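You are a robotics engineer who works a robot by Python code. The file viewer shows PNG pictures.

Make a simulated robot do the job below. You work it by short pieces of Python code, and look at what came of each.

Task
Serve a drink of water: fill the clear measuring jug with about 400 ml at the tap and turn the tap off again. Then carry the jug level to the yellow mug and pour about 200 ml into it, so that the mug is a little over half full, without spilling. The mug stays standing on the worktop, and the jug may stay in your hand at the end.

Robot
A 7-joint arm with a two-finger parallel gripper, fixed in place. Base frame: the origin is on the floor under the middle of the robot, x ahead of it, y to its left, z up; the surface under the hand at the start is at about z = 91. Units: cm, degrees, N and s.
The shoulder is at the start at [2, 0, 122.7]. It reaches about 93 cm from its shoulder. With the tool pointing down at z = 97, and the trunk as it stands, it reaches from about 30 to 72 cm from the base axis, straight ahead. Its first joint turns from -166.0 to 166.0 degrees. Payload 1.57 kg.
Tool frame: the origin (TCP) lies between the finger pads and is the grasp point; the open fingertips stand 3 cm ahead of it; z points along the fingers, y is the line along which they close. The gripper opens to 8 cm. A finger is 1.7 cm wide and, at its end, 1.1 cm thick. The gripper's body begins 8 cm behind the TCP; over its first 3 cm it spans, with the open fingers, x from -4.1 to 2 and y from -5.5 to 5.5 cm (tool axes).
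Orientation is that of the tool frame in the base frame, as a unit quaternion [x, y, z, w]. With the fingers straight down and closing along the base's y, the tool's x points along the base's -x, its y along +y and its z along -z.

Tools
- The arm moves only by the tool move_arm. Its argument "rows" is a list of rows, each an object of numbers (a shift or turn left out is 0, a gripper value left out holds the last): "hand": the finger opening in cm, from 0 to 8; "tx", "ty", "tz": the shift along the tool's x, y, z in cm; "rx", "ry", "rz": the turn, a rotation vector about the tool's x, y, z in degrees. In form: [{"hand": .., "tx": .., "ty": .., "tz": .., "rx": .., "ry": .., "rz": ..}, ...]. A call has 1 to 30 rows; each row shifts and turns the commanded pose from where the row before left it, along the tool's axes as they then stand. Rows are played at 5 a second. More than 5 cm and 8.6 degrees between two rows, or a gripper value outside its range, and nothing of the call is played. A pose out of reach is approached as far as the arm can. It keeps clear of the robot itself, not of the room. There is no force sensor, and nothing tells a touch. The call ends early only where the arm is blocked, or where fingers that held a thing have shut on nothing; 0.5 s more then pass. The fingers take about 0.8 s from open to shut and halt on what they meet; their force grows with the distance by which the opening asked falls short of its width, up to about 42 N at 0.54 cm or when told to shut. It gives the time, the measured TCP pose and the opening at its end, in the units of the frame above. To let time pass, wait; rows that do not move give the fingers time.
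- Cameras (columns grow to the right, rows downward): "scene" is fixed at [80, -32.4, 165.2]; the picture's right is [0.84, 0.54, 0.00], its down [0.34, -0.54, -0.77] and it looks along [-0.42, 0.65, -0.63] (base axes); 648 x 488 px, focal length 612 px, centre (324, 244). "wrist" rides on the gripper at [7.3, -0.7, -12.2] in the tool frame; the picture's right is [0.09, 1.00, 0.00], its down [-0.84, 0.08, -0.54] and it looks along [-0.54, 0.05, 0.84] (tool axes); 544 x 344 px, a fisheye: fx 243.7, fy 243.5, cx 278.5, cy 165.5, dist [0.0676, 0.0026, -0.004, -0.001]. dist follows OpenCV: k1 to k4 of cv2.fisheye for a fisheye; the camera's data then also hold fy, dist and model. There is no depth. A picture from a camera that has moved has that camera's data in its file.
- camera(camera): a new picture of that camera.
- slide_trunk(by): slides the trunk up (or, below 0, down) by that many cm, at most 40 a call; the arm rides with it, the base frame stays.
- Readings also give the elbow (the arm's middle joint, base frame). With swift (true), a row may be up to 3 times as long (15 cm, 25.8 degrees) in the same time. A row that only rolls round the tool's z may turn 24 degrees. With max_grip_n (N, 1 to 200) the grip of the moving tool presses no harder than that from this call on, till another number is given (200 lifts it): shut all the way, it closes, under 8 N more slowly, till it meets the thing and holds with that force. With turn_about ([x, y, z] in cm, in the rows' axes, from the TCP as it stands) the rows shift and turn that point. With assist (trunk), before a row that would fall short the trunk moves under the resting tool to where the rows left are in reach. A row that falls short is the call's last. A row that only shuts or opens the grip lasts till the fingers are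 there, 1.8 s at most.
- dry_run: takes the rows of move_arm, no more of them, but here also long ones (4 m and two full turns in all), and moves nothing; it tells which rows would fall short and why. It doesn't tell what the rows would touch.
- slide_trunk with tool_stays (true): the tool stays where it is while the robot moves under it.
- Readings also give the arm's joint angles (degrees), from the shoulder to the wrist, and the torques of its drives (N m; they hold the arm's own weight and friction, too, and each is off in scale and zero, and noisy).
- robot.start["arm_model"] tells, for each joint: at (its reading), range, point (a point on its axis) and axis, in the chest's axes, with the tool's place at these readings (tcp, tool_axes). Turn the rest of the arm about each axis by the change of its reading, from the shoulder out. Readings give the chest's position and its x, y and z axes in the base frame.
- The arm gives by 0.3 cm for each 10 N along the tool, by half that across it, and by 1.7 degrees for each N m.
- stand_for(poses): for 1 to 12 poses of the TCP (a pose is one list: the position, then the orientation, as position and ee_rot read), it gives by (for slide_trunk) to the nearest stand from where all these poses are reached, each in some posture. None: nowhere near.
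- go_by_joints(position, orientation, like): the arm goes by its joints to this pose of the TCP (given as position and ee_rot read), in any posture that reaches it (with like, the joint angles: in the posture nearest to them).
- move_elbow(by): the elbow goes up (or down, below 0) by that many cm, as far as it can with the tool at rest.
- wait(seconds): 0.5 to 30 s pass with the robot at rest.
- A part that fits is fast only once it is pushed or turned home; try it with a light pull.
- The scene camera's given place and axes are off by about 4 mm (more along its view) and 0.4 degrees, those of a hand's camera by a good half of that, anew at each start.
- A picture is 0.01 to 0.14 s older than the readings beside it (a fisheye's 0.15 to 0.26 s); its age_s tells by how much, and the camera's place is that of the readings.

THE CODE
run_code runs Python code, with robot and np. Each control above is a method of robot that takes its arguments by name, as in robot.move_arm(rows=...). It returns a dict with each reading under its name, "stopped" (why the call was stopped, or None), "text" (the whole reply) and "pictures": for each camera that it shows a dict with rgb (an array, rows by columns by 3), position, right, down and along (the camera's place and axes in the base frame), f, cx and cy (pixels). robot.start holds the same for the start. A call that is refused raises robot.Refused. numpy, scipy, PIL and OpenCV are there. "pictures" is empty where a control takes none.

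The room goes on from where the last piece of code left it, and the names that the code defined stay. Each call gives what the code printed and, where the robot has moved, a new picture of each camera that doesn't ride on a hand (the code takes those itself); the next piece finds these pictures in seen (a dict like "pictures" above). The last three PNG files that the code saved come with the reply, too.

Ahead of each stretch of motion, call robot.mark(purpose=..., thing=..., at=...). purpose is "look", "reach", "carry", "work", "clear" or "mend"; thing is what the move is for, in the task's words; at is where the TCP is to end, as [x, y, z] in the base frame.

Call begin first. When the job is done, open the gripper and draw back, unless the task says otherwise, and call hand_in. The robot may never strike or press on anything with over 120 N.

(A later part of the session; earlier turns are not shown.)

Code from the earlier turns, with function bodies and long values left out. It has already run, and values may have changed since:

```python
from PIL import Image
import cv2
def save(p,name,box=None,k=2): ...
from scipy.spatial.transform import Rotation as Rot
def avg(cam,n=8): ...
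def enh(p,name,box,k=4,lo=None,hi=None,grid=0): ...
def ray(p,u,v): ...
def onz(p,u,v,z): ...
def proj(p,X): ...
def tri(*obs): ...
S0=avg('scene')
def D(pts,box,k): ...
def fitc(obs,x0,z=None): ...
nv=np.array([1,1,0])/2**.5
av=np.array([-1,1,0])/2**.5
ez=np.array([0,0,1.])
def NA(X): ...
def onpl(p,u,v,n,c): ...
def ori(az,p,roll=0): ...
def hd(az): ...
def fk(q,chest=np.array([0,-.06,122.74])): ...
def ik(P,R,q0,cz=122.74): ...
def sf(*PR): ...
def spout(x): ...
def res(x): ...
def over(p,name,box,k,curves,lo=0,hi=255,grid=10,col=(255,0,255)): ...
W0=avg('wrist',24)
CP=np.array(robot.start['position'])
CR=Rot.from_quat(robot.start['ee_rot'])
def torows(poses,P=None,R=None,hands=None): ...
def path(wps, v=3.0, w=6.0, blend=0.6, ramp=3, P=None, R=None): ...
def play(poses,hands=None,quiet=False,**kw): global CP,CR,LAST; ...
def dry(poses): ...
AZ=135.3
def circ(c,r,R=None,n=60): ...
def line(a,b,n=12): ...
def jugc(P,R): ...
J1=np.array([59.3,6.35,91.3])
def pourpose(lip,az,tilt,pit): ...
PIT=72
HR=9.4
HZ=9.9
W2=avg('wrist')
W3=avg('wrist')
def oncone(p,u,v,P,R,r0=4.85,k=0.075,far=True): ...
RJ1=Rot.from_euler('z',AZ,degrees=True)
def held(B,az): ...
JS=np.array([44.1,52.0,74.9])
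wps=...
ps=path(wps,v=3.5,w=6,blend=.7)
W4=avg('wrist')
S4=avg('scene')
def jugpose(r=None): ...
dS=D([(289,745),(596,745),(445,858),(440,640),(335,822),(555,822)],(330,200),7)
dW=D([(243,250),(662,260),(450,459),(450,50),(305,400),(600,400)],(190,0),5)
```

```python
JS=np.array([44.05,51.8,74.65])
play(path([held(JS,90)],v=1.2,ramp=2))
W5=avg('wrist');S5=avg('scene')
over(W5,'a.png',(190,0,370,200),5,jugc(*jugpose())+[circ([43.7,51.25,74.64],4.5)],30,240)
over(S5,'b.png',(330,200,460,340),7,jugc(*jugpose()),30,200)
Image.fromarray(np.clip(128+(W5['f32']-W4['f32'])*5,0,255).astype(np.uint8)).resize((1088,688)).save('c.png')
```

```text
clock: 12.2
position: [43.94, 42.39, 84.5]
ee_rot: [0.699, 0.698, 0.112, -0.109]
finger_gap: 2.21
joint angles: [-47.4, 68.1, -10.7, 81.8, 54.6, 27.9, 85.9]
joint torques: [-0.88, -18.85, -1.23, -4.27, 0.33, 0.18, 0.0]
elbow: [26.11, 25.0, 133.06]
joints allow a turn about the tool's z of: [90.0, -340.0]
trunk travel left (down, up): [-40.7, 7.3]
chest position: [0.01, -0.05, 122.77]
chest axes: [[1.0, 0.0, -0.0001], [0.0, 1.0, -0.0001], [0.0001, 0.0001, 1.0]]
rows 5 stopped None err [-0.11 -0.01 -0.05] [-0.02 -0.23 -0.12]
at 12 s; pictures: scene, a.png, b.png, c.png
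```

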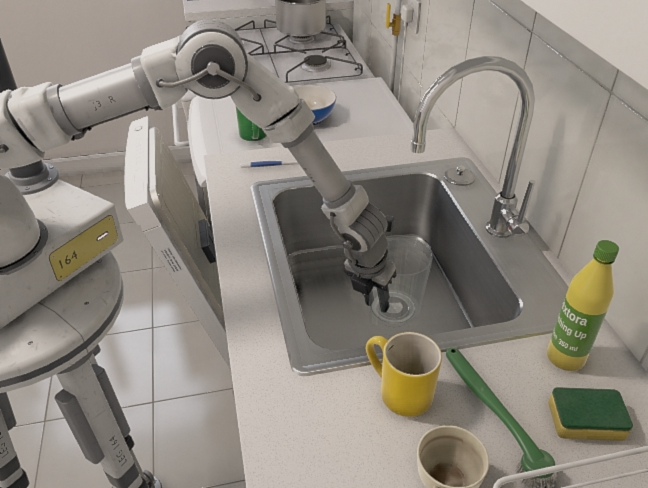

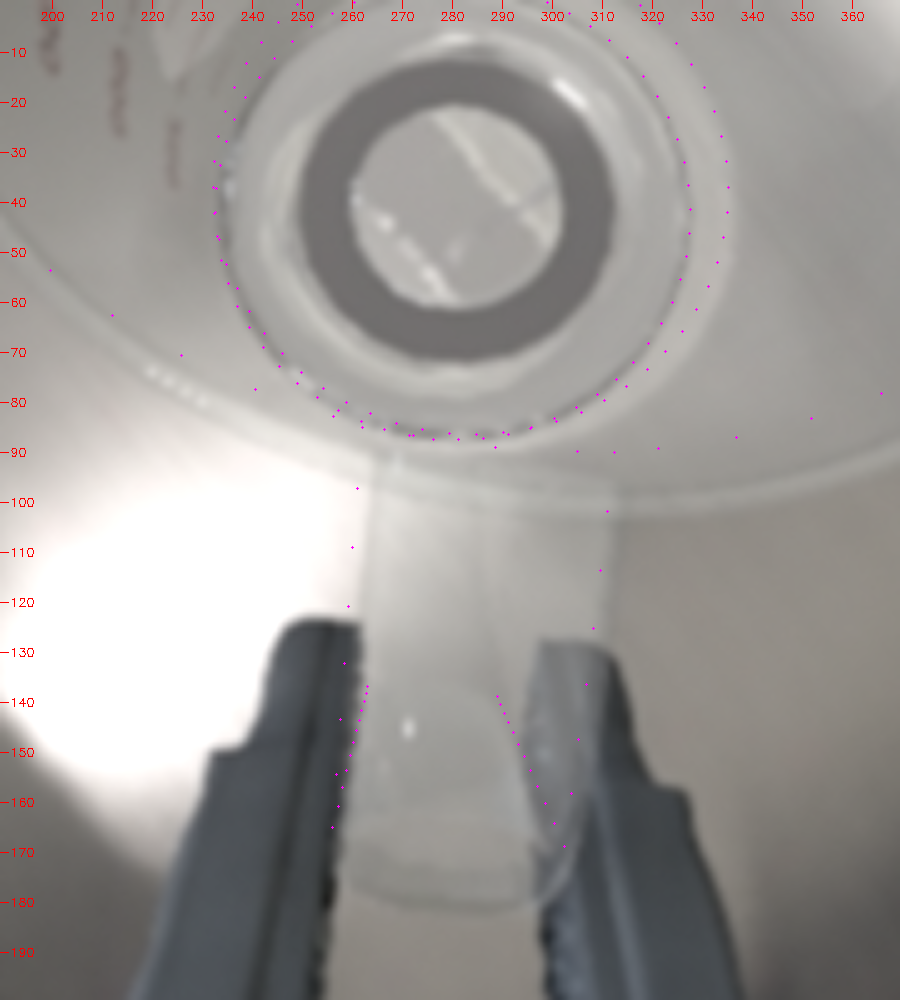

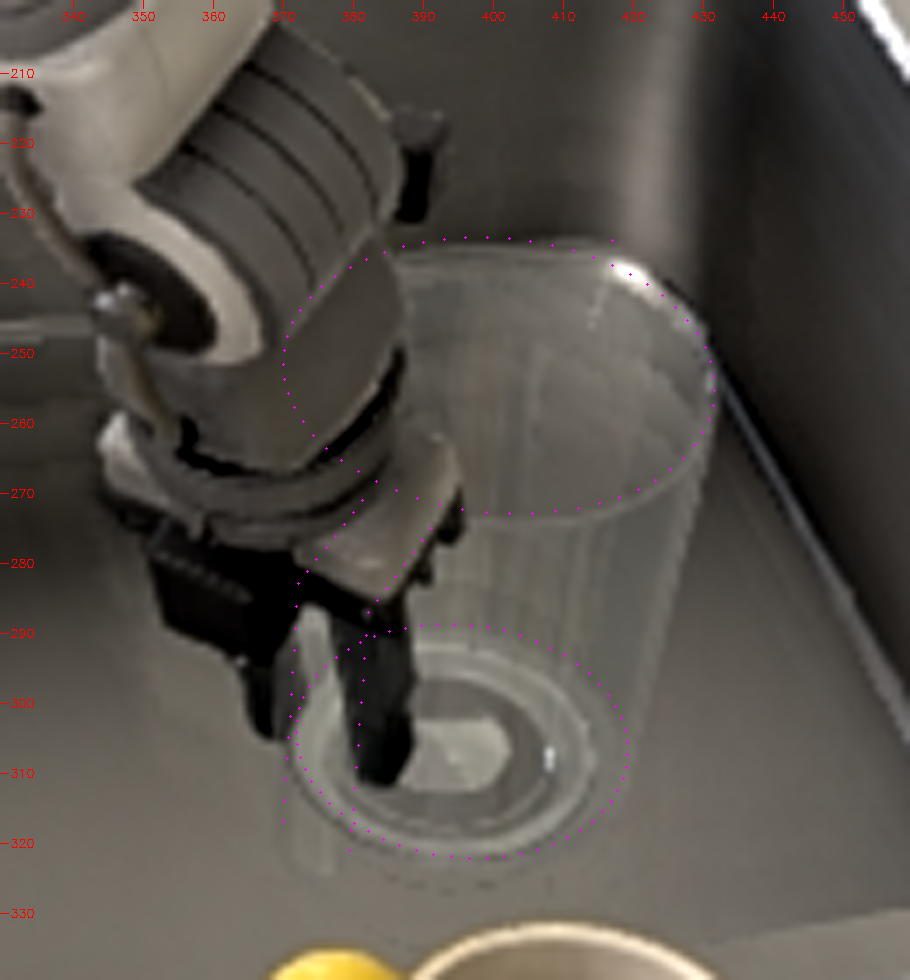

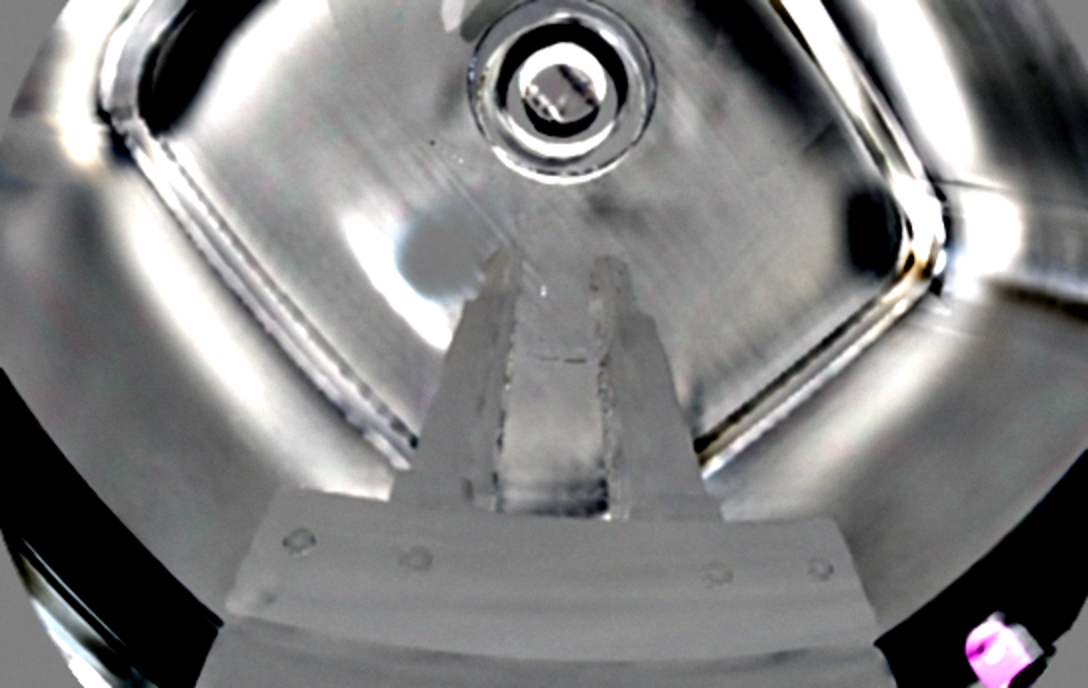

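```python
SP=spout([6.0,0,9.55,116.27,1.1])
HS=[([0,0,-9.5],5.5),([0,0,-13],4.5),([0,0,-17],5),([0,0,-22.5],6.5),([7.3,-.7,-12.2],2.5),([8.5,-.7,-15],3),([0,0,0],3.5)]
def clr(ps): return round(min(np.linalg.norm(SP-(P+R.apply(c)),axis=1).min()-r-1.2 for P,R in ps for c,r in HS),1)
LEV=np.array([62.65,61.1,104.6]);RL=ori(55,25)
Pd,Rd=held(JS-[0,0,.25],90)
PRE=LEV-8.5*hd(55)+[0,0,1]
ps=path([(np.array([44.6,40.8,95]),ori(88,68)),(np.array([52,45.5,103]),ori(68,42)),(PRE,RL)],v=3.5,w=7.5,blend=.6,P=Pd,R=Rd)
print(clr(ps),len(ps));dry([(Pd,Rd)]+ps)
assert clr(ps)>1.5
play([(Pd,Rd)])
robot.mark(purpose='clear',thing='clear measuring jug',at=[44.6,40.8,95])
play([(Pd,Rd)],hands=[4.5],quiet=True)
W6=avg('wrist',4);REL=(np.array(LAST['position']),Rot.from_quat(LAST['ee_rot']))
robot.mark(purpose='reach',thing='tap lever',at=list(map(float,LEV)))
play(ps)
W7=avg('wrist');S7=avg('scene');save(W7,'w.png')
over(S7,'b.png',(350,215,450,335),8,jugc(JS-[0,0,.25],Rot.from_euler('z',90,degrees=True)),30,200)
save(W6,'a.png')
```

```text
3.5 14
every row is in reach
clock: 12.8
position: [44.07, 42.45, 84.24]
ee_rot: [0.698, 0.699, 0.111, -0.112]
finger_gap: 2.21
joint angles: [-47.0, 68.5, -10.5, 81.4, 54.7, 28.1, 85.7]
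joint torques: [-0.52, -18.61, -1.32, -3.9, 0.28, -0.07, 0.01]
elbow: [25.88, 24.76, 132.73]
joints allow a turn about the tool's z of: [90.0, -340.0]
trunk travel left (down, up): [-40.7, 7.3]
chest position: [0.01, -0.06, 122.78]
chest axes: [[1.0, 0.0, -0.0001], [0.0, 1.0, 0.0], [0.0001, 0.0, 1.0]]
rows 1 stopped None err [ 0.02  0.05 -0.06] [0.14 0.07 0.09]
rows 1 stopped None err [ 0.02  0.05 -0.06] [ 0.15 -0.08 -0.01]
clock: 16.7
position: [57.77, 54.22, 105.55]
ee_rot: [0.749, 0.391, 0.474, -0.248]
finger_gap: 4.46
joint angles: [-39.7, 59.2, 1.0, 79.0, 148.2, 25.4, 22.1]
joint torques: [-1.11, -19.38, -0.44, -5.05, 0.34, 0.97, -0.08]
elbow: [27.05, 21.04, 138.27]
joints allow a turn about the tool's z of: [180.0, -280.0]
trunk travel left (down, up): [-40.7, 7.3]
chest position: [0.01, -0.07, 122.7]
chest axes: [[1.0, 0.0, -0.0001], [0.0, 1.0, 0.0001], [0.0001, -0.0001, 1.0]]
rows 14 stopped None err [-0.    0.08 -0.05] [-0.24  0.22  0.16]
at 17 s; pictures: scene, w.png, b.png, a.png
```

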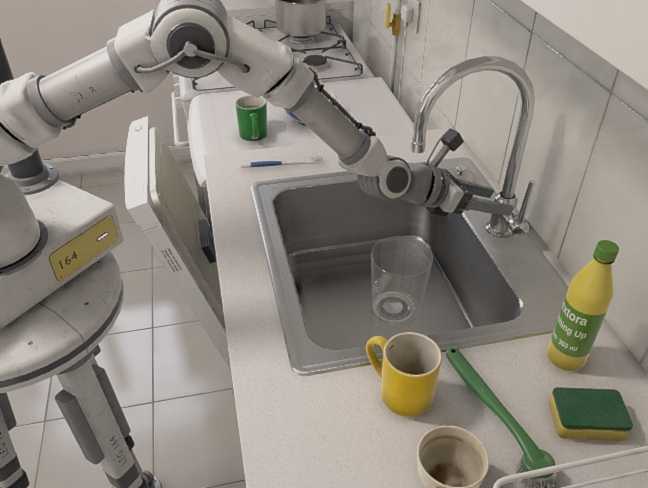

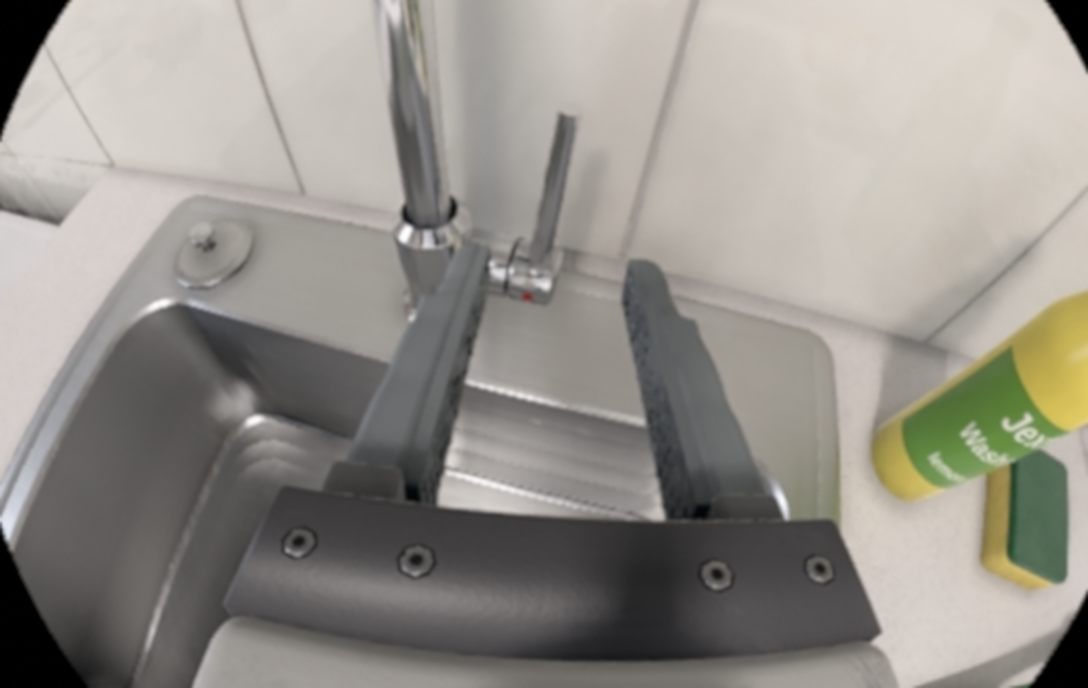

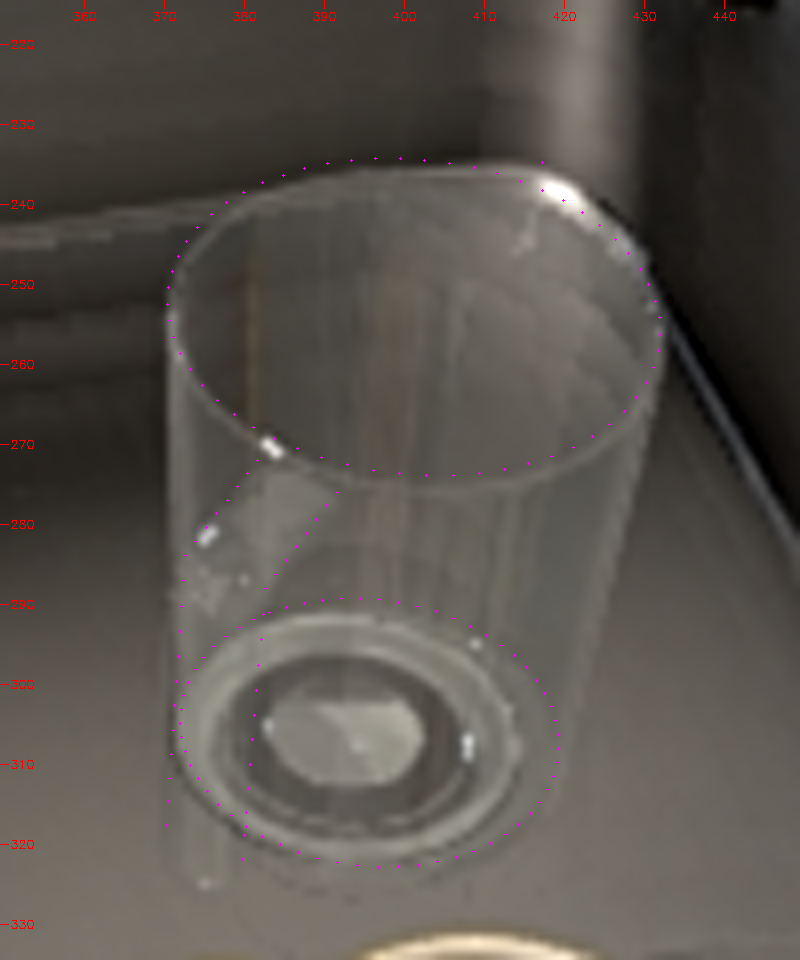

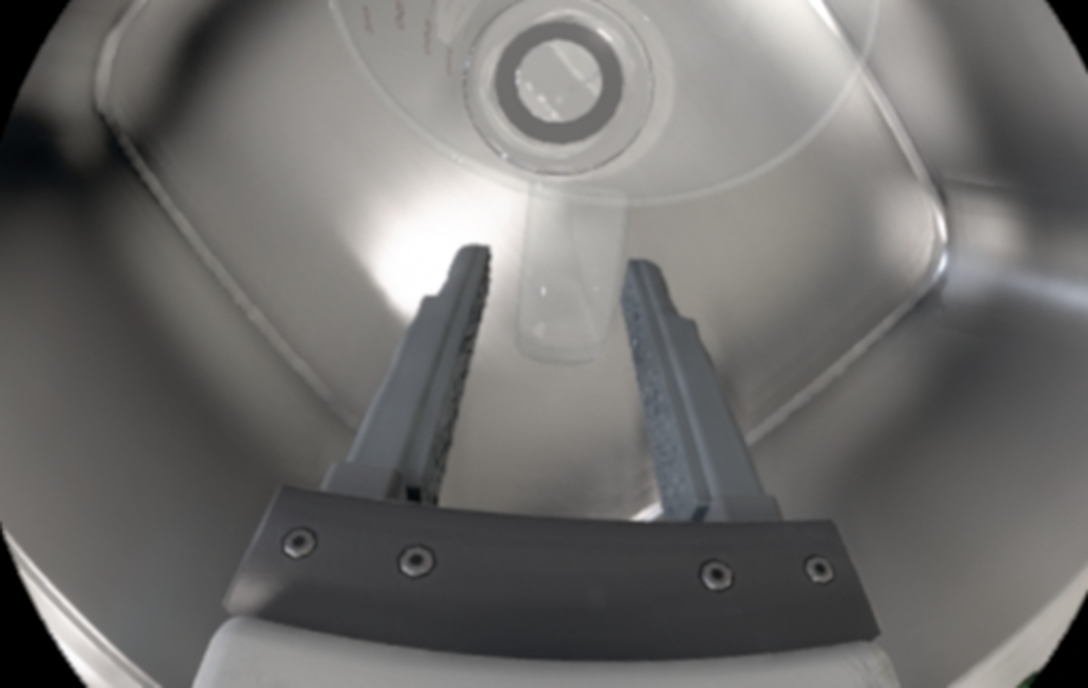

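```python
enh(W7,'a.png',(190,40,320,170),8,0,255,10)
enh(S7,'b.png',(420,110,560,250),7,0,255,10)
t=tri((S0,531.5,181.3),(W7,284,57));print('tip',t,NA(t[0]))
t=tri((S0,520,221),(W7,270,129));print('base',t,NA(t[0]))
t=tri((S0,509,227),(W7,263.5,148));print('red',t,NA(t[0]))
t=tri((S0,507.5,194),(W7,214,104));print('neck',t,NA(t[0]))
```

```text
tip (array([ 62.68,  61.12, 106.54]), [0.15, 0.15]) [ 87.54  -1.1  106.54]
base (array([62.32, 61.56, 97.58]), [0.16, 0.16]) [87.6  -0.54 97.58]
red (array([60.91, 60.44, 96.39]), [0.11, 0.11]) [85.81 -0.33 96.39]
neck (array([58.1 , 65.97, 99.42]), [0.1, 0.1]) [87.73  5.56 99.42]
at 17 s; pictures: a.png, b.png
```

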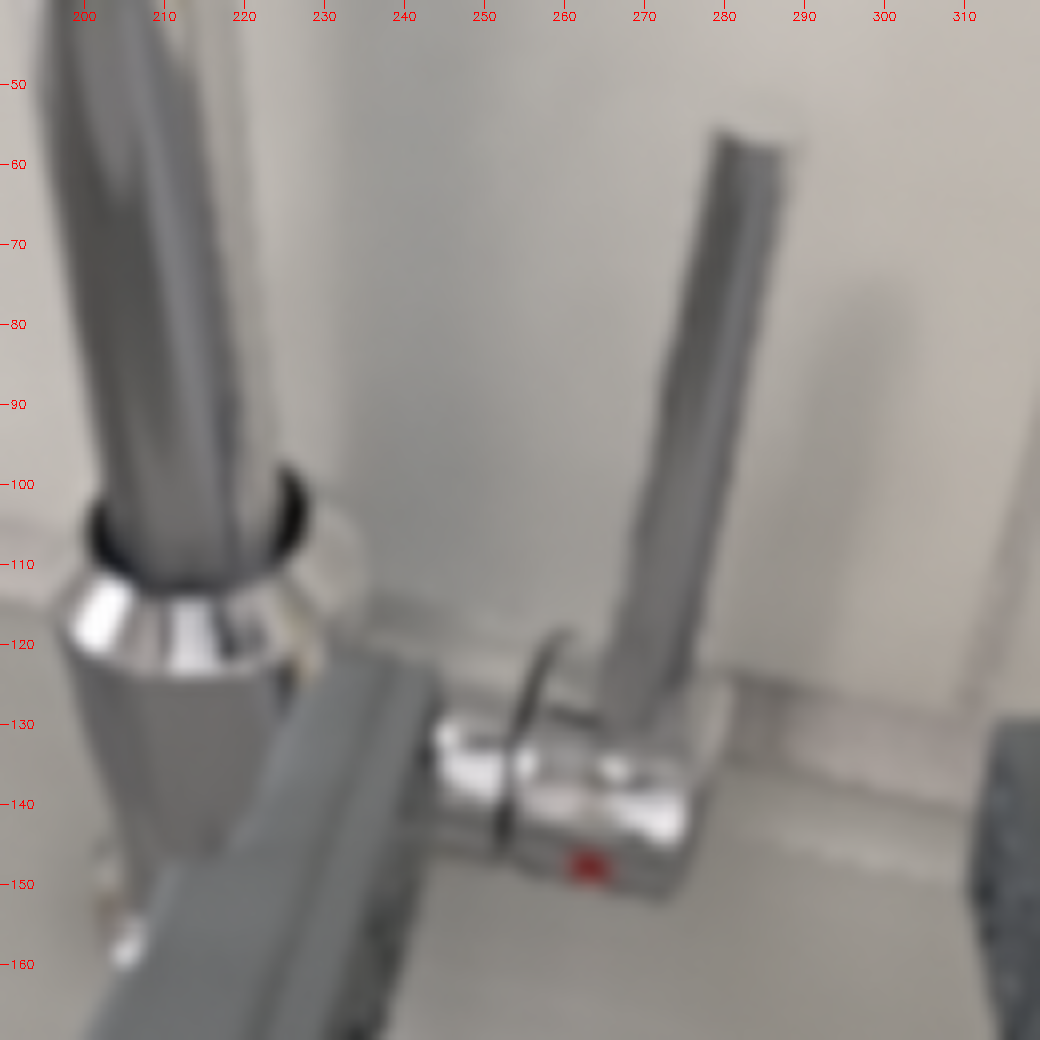

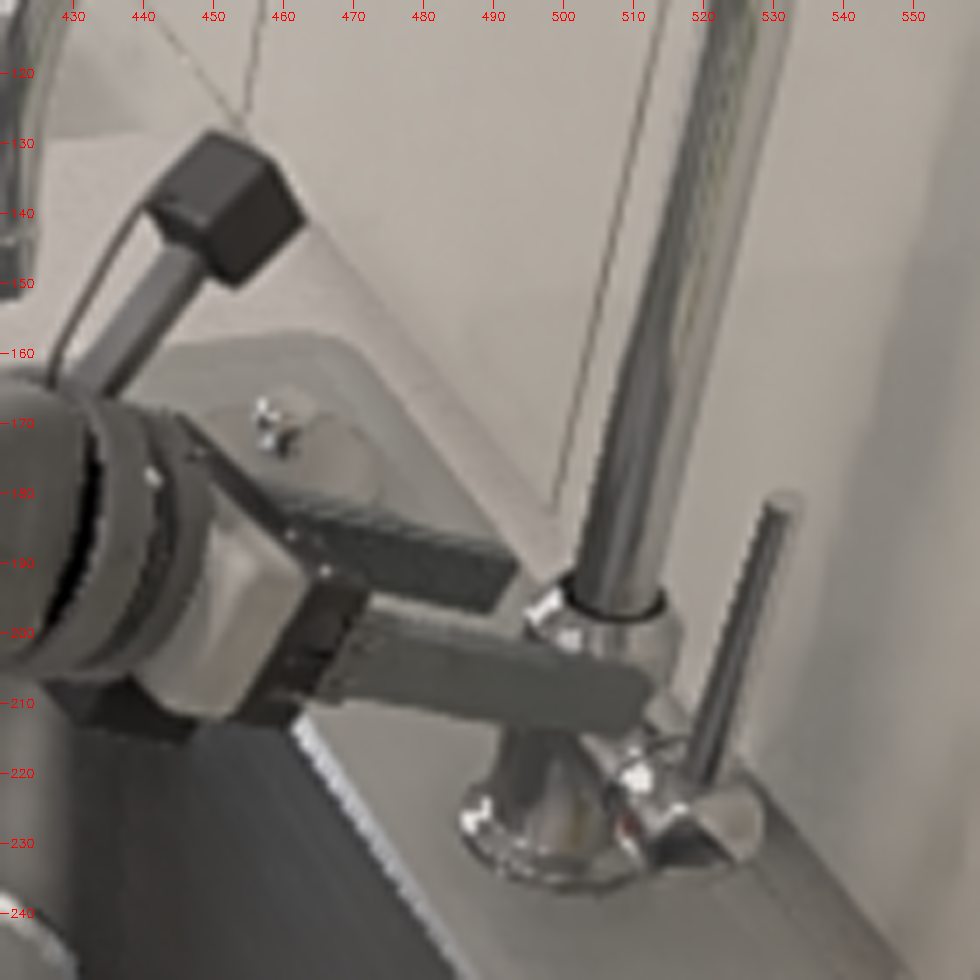

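```python
LEV=np.array([62.66,61.2,104.7]);PL=LEV-0.8*RL.apply([0,0,1])
PIV=nv*87.6+av*0.0+ez*96.0
def lev(a):
    r=Rot.from_rotvec(nv*np.radians(a));return PIV+r.apply(PL-PIV),r*RL
ps=path([(PL,RL)],v=2.2,ramp=2);print(clr(ps));dry(ps+[lev(10),lev(25)])
robot.mark(purpose='reach',thing='tap lever',at=list(map(float,PL)))
play(ps,hands=np.linspace(4.5,2.8,len(ps)))
W8=avg('wrist',4);S8=avg('scene',4)
over(W8,'a.png',(200,60,360,240),5,[line([62.33,61.57,97.6],[62.75,61.15,106.7]),line(CP+CR.apply([0,0,-3]),CP+CR.apply([0,0,3]),30)])
enh(S8,'b.png',(420,110,560,250),6,0,255,10)
```

```text
2.6
every row is in reach
clock: 18.2
position: [62.34, 60.56, 104.95]
ee_rot: [0.749, 0.39, 0.476, -0.246]
finger_gap: 2.74
joint angles: [-35.7, 72.8, 15.2, 51.6, 129.0, 8.7, 31.0]
joint torques: [-0.38, -20.41, 1.54, -6.27, 0.18, 0.91, 0.02]
elbow: [29.93, 21.36, 130.0]
joints allow a turn about the tool's z of: [190.0, -290.0]
trunk travel left (down, up): [-40.7, 7.3]
chest position: [-0.0, -0.07, 122.7]
chest axes: [[1.0, 0.0, 0.0], [0.0, 1.0, 0.0001], [0.0, -0.0001, 1.0]]
rows 6 stopped None err [ 0.1  -0.05 -0.09] [-0.26 -0.01 -0.09]
at 18 s; pictures: scene, a.png, b.png
```

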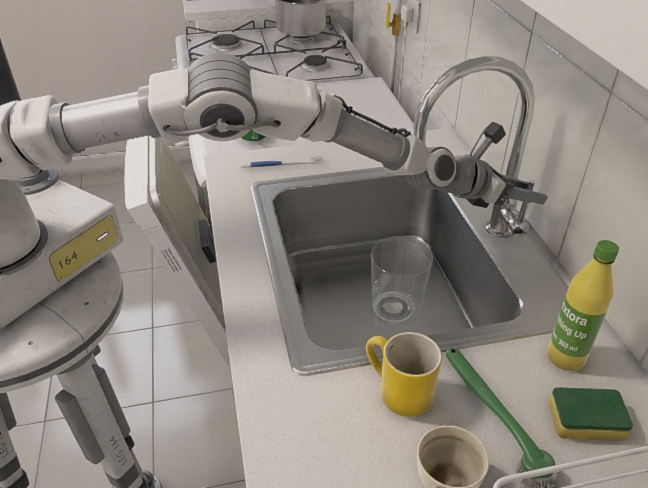

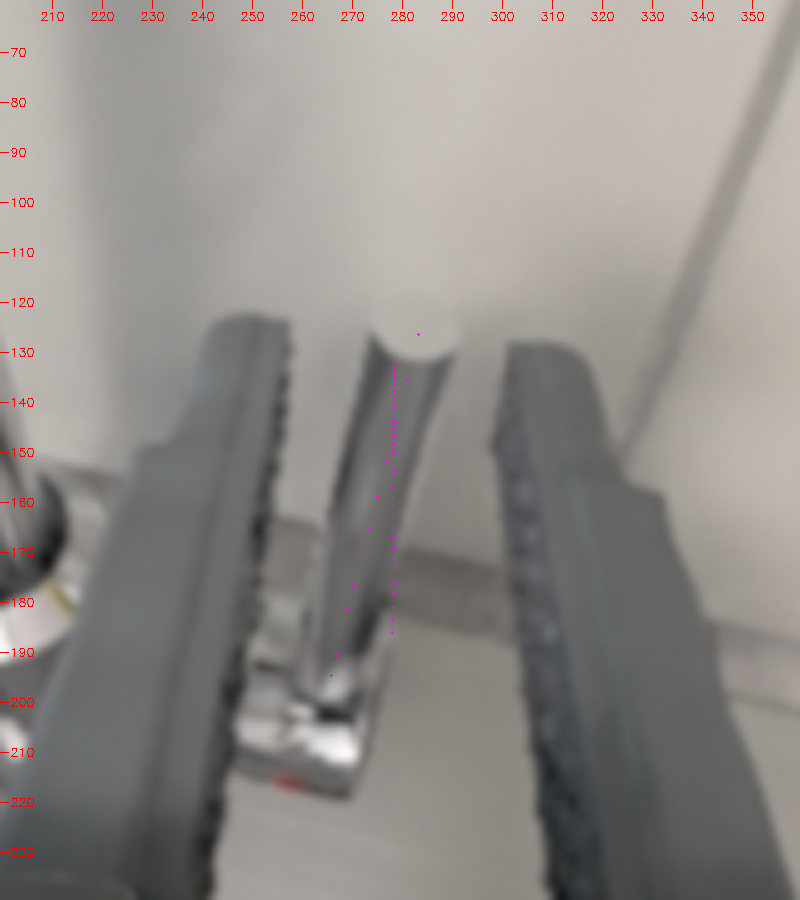

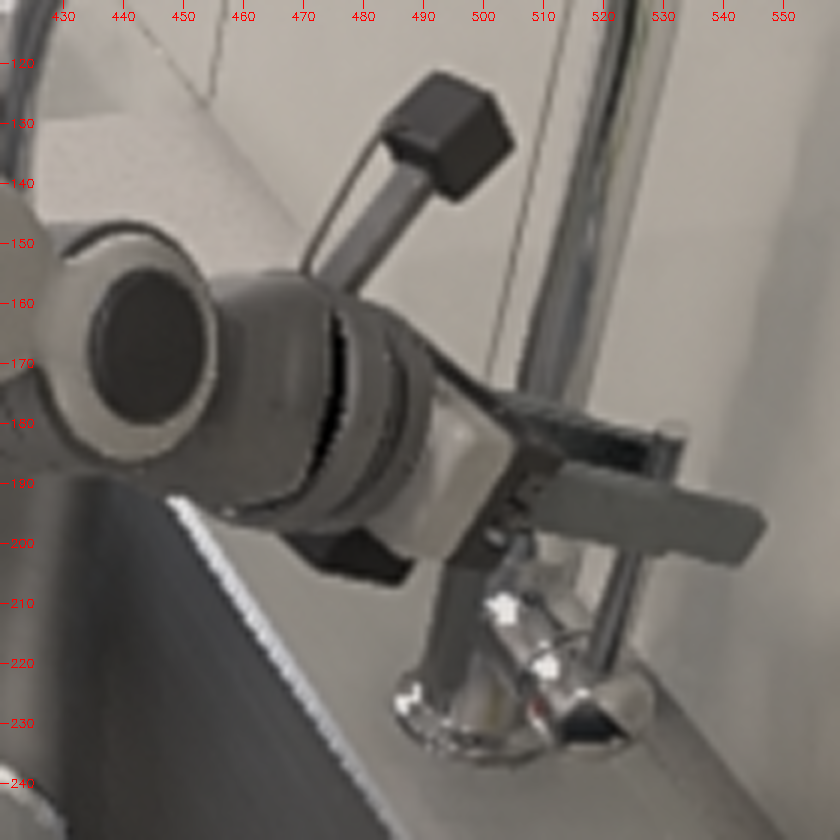

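```python
SB=avg('scene',12)
def vol(h): h=h-0.25;r0=4.72;r=r0+.072*h;return np.pi*h*(r0*r0+r0*r+r*r)/3
hh=np.linspace(.25,14,200);print([round(vol(h)) for h in(3.85,6.8,9.6,12.4)],np.interp(400,vol(hh),hh))
JB=np.array([44.15,51.8,74.35])
LOG=[]
def snap():
    r=robot.camera(camera='scene');p=r['pictures']['scene'];p['t']=r.get('clock');LOG.append(p);return p
robot.mark(purpose='work',thing='tap lever',at=list(map(float,lev(5)[0])))
play([(PL,RL)],hands=[0],max_grip_n=10)
W9=robot.camera(camera='wrist')['pictures']['wrist']
play([lev(2.5),lev(5)])
p=snap();W10=robot.camera(camera='wrist')['pictures']['wrist']
print(p['t'])
Image.fromarray(np.hstack([enh(W9,None,(200,80,340,240),4,0,255),enh(W10,None,(200,80,340,240),4,0,255)])).save('a.png')
enh(p,'b.png',(350,130,560,340),4,0,220,10)
```

```text
[266, 506, 752, 1018] 5.528655553533752
clock: 19.8
position: [62.19, 60.75, 105.02]
ee_rot: [0.749, 0.391, 0.474, -0.25]
finger_gap: 1.27
joint angles: [-35.4, 72.9, 15.9, 51.6, 128.5, 8.6, 31.2]
joint torques: [1.27, -21.36, 0.74, -6.96, 0.06, 0.69, -0.12]
elbow: [30.29, 20.84, 130.16]
joints allow a turn about the tool's z of: [190.0, -290.0]
trunk travel left (down, up): [-40.7, 7.3]
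chest position: [-0.02, -0.06, 122.7]
chest axes: [[1.0, 0.0, 0.0002], [0.0, 1.0, 0.0], [-0.0002, 0.0, 1.0]]
rows 1 stopped None err [-0.05  0.14 -0.02] [-0.06  0.31  0.27]
clock: 20.5
position: [62.22, 60.78, 105.05]
ee_rot: [0.751, 0.373, 0.464, -0.286]
finger_gap: 1.18
joint angles: [-31.3, 74.7, 24.0, 51.2, 121.7, 8.6, 34.0]
joint torques: [8.15, -20.11, -1.68, -7.78, 0.54, -0.58, 0.09]
elbow: [31.68, 19.97, 129.26]
joints allow a turn about the tool's z of: [190.0, -290.0]
trunk travel left (down, up): [-40.7, 7.3]
chest position: [0.0, 0.07, 122.58]
chest axes: [[1.0, 0.0002, 0.0006], [-0.0002, 1.0, -0.0007], [-0.0006, 0.0007, 1.0]]
rows 2 stopped None err [-0.58  0.73  0.15] [-0.   -0.17  0.89]
None
at 21 s; pictures: scene, a.png, b.png
```

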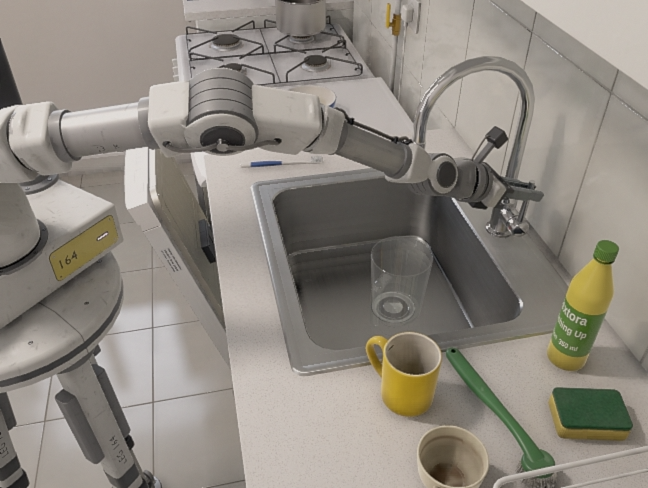

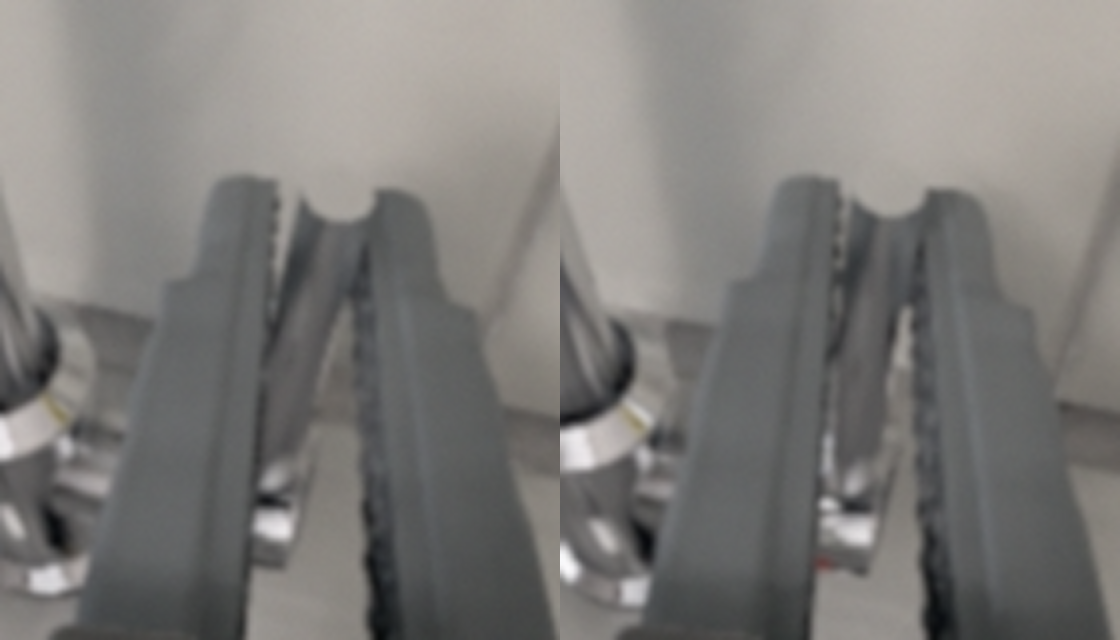

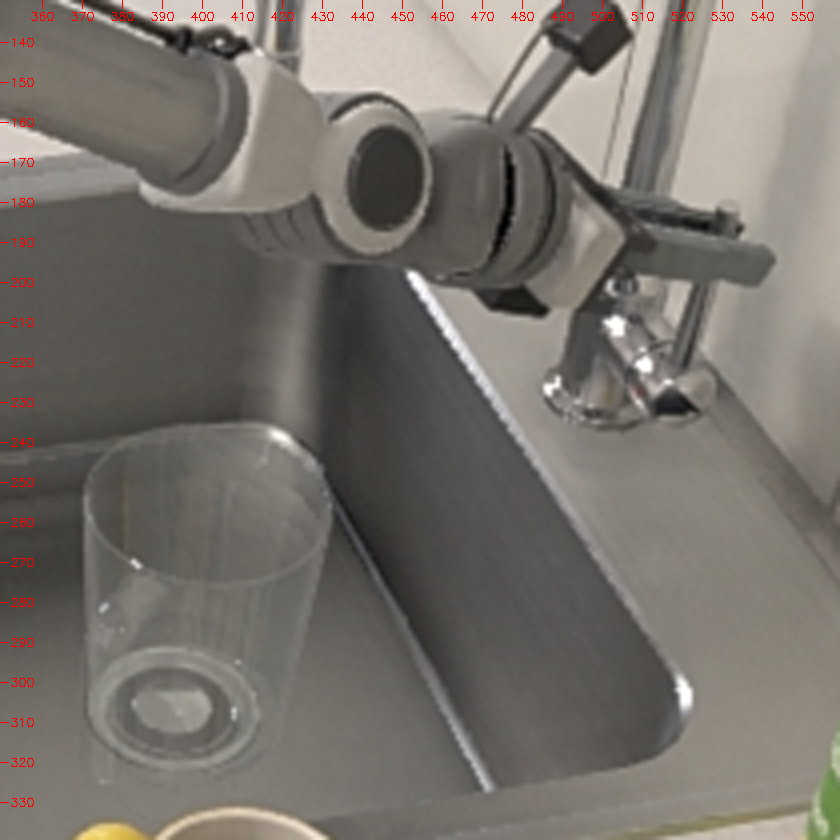

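```python
PL=np.array([62.2,60.77,105.04]);RL2=Rot.from_rotvec(nv*np.radians(5))*RL
def lev(a):
    r=Rot.from_rotvec(-av*np.radians(a));return PIV+r.apply(PL-PIV),r*RL2
robot.mark(purpose='work',thing='tap lever',at=list(map(float,lev(7)[0])))
r=play([lev(0),lev(3),lev(7)]);T0=r['clock']
p=snap();W10=robot.camera(camera='wrist')['pictures']['wrist']
enh(W10,'a.png',(200,80,340,240),4,0,255)
enh(p,'b.png',(350,130,560,340),4,0,220,10)
```

```text
clock: 21.6
position: [61.56, 60.1, 104.87]
ee_rot: [0.721, 0.356, 0.515, -0.297]
finger_gap: 1.17
joint angles: [-38.6, 72.0, 6.1, 58.0, 146.4, 24.6, 24.4]
joint torques: [-0.75, -20.83, 0.97, -5.16, 0.18, 1.0, 0.13]
elbow: [29.23, 21.89, 130.42]
joints allow a turn about the tool's z of: [200.0, -260.0]
trunk travel left (down, up): [-40.7, 7.3]
chest position: [0.12, -0.08, 122.71]
chest axes: [[1.0, 0.0, -0.0003], [0.0, 1.0, -0.0003], [0.0003, 0.0003, 1.0]]
rows 3 stopped None err [ 0.14  0.11 -0.02] [ 0.04 -0.2  -0.4 ]
at 22 s; pictures: scene, a.png, b.png
```

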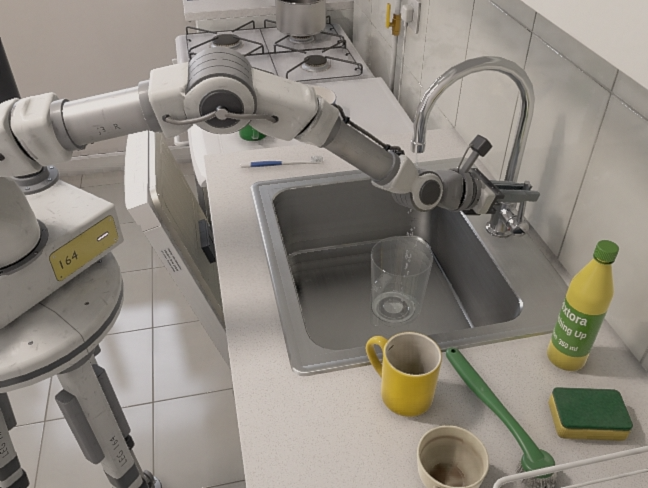

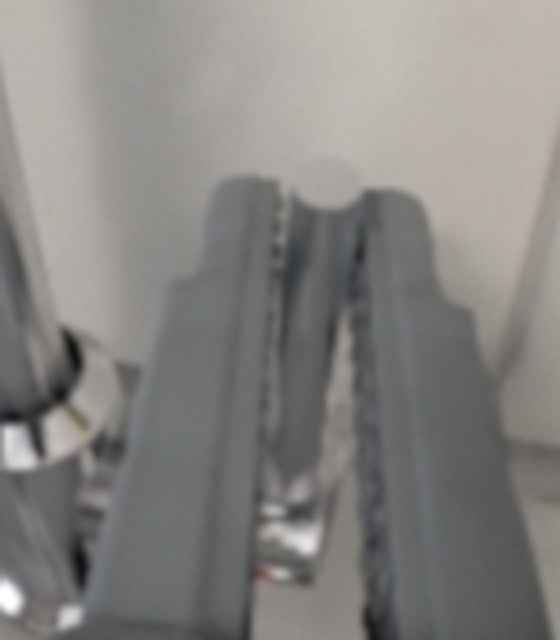

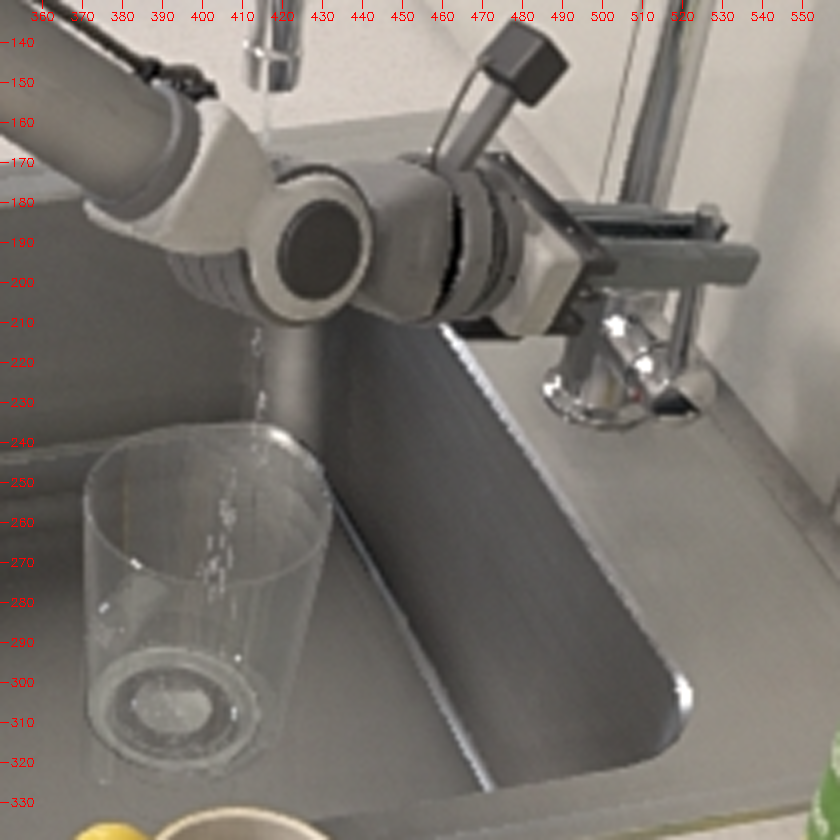

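```python
robot.mark(purpose='work',thing='tap lever',at=list(map(float,lev(15)[0])))
r=play([lev(11),lev(15)],quiet=True);T1=r['clock'];p1=snap()
r=robot.wait(seconds=2);T2=r['clock'];p2=snap()
print(T1,T2)
BX=(362,225,442,335)
def lvl(p,k=7,marks=(100,200,300,400,500)):
    a=enh(p,None,BX,k,40,190,10)
    for m in marks:
        h=np.interp(m,vol(hh),hh);rr=4.72+.072*h
        for d in (hd(113),hd(293)):
            u,v=proj(p,JB+ez*h+rr*d)[0]+[0,1.0];X,Y=int((u-BX[0]+.5)*k),int((v-BX[1]+.5)*k)
            cv2.line(a,(X-5,Y),(X+5,Y),(255,0,0) if d[1]>0 else (0,255,0),1)
    return a
Image.fromarray(np.hstack([lvl(p1),lvl(p2)])).save('a.png')
```

```text
rows 2 stopped None err [ 0.19  0.03 -0.01] [-0.15 -0.21 -0.33]
23.7 26.2
at 26 s; pictures: scene, a.png
```

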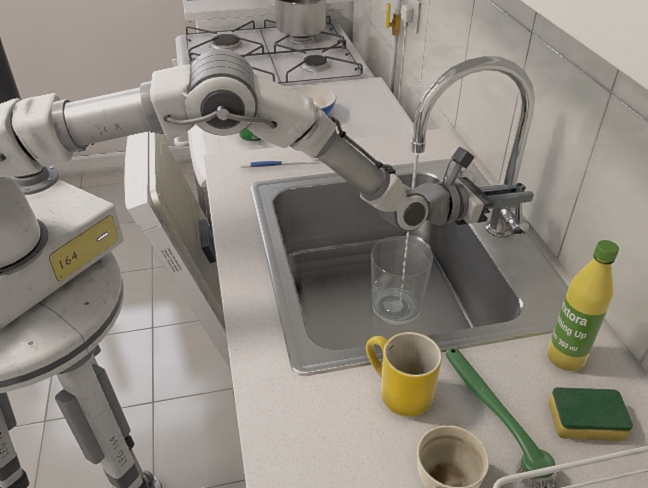

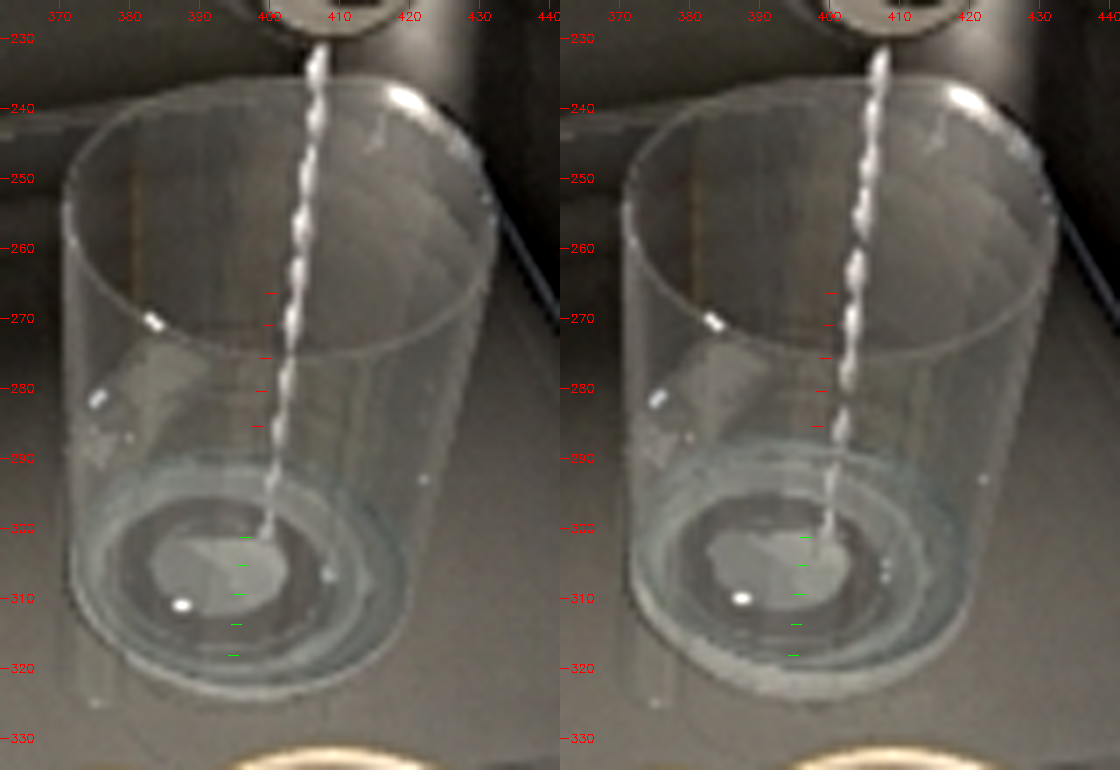

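```python
def tint(p):
    a=p['f32'] if 'f32' in p else p['rgb'].astype(np.float32);b=SB['f32']
    t=np.log((a[...,2]+a[...,1])/2/a[...,0].clip(1))-np.log((b[...,2]+b[...,1])/2/b[...,0].clip(1))
    return t-np.median(t[250:300,440:470])
def lv2(p,k=7):
    t=tint(p);a=p['f32'] if 'f32' in p else p['rgb'].astype(np.float32)
    q=dict(p);q['f32']=np.repeat((70+t*900)[...,None],3,2).astype(np.float32);return lvl(q,k)
r=robot.wait(seconds=8);T3=r['clock'];p3=snap();print(T3)
Image.fromarray(np.hstack([lvl(p3),lv2(p3)])).save('a.png')
for p in (p1,p2,p3): print((tint(p)[268:296,392:399].mean(1)*100).round().astype(int))
```

```text
34.2
code25:4: RuntimeWarning: divide by zero encountered in log
  t=np.log((a[...,2]+a[...,1])/2/a[...,0].clip(1))-np.log((b[...,2]+b[...,1])/2/b[...,0].clip(1))
[ 0  1  0  0 -1  0  0  0  0  0  0  0  0  0  0 -1  0  0  0  0  2  4  4  4
  3  3  3  2]
[ 0  0 -1 -1  0  0  0  0  1  1  0  0  0  0  0  0  0  1  3  5  6  6  4  3
  2  3  3  3]
[ 0  0  0 -1 -2 -2 -1  0  1  2  3  4  5  4  4  4  4  4  4  3  3  4  3  2
  1  1  1  2]
at 34 s; pictures: scene, a.png
```

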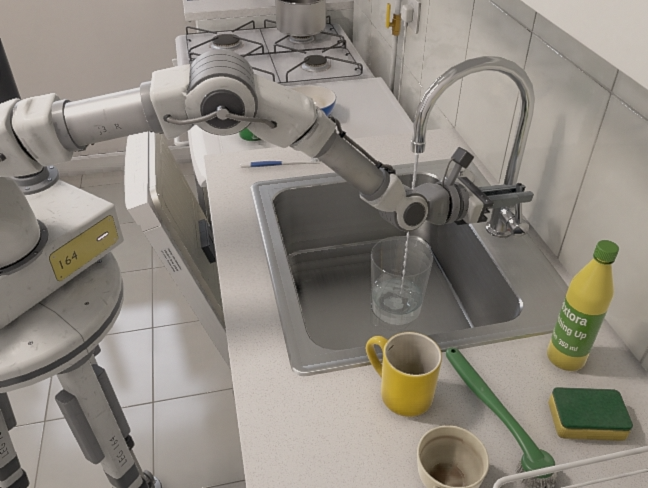

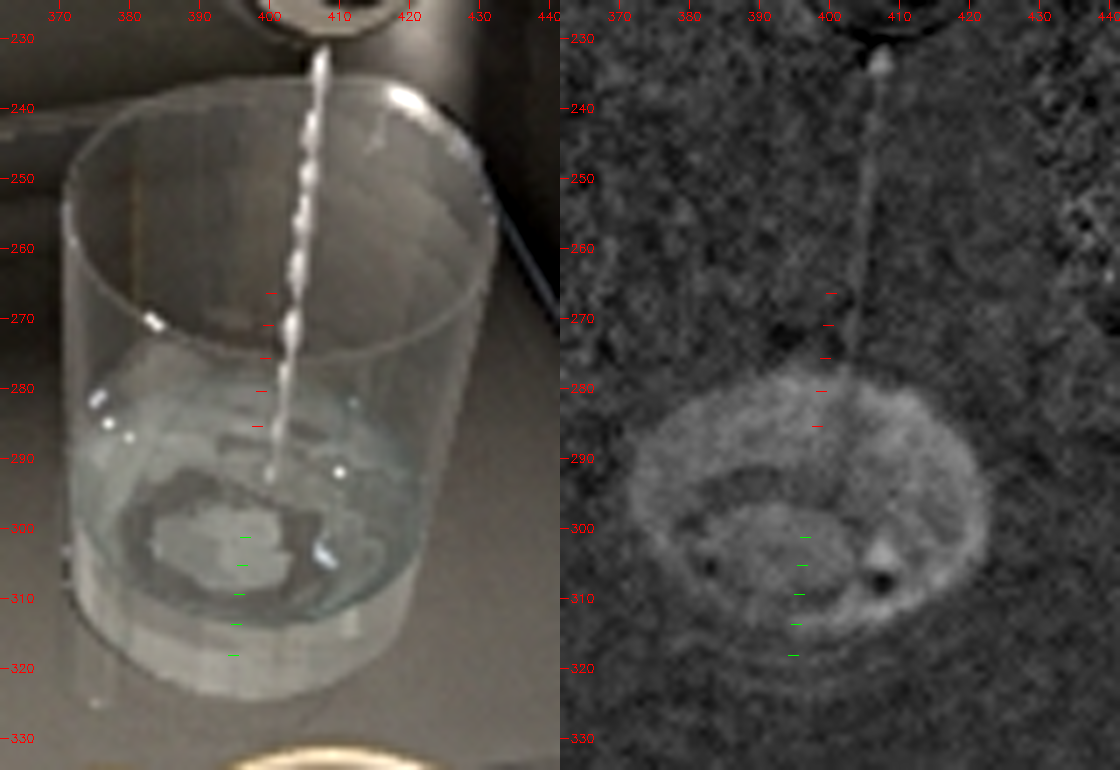

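```python
r=robot.wait(seconds=6.5);T4=r['clock'];p4=snap();print(T4)
def ringov(p,ms,k=8,lo=50,hi=170):
    a=enh(p,None,BX,k,lo,hi,10)
    for m in ms:
        h=np.interp(m,vol(hh),hh) if m>=0 else (0 if m==-1 else 14.25);rr=4.72+.072*h+(0.18 if m<0 else 0)
        for u,v in proj(p,circ(JB+ez*h,rr,n=30))+[0,1.2]: cv2.circle(a,(int((u-BX[0]+.5)*k),int((v-BX[1]+.5)*k)),1,(255,0,0),-1)
    return a
Image.fromarray(np.hstack([ringov(p3,[-1,-2,214]),ringov(p4,[-1,-2,340])])).save('a.png')
```

```text
40.7
at 41 s; pictures: scene, a.png
```

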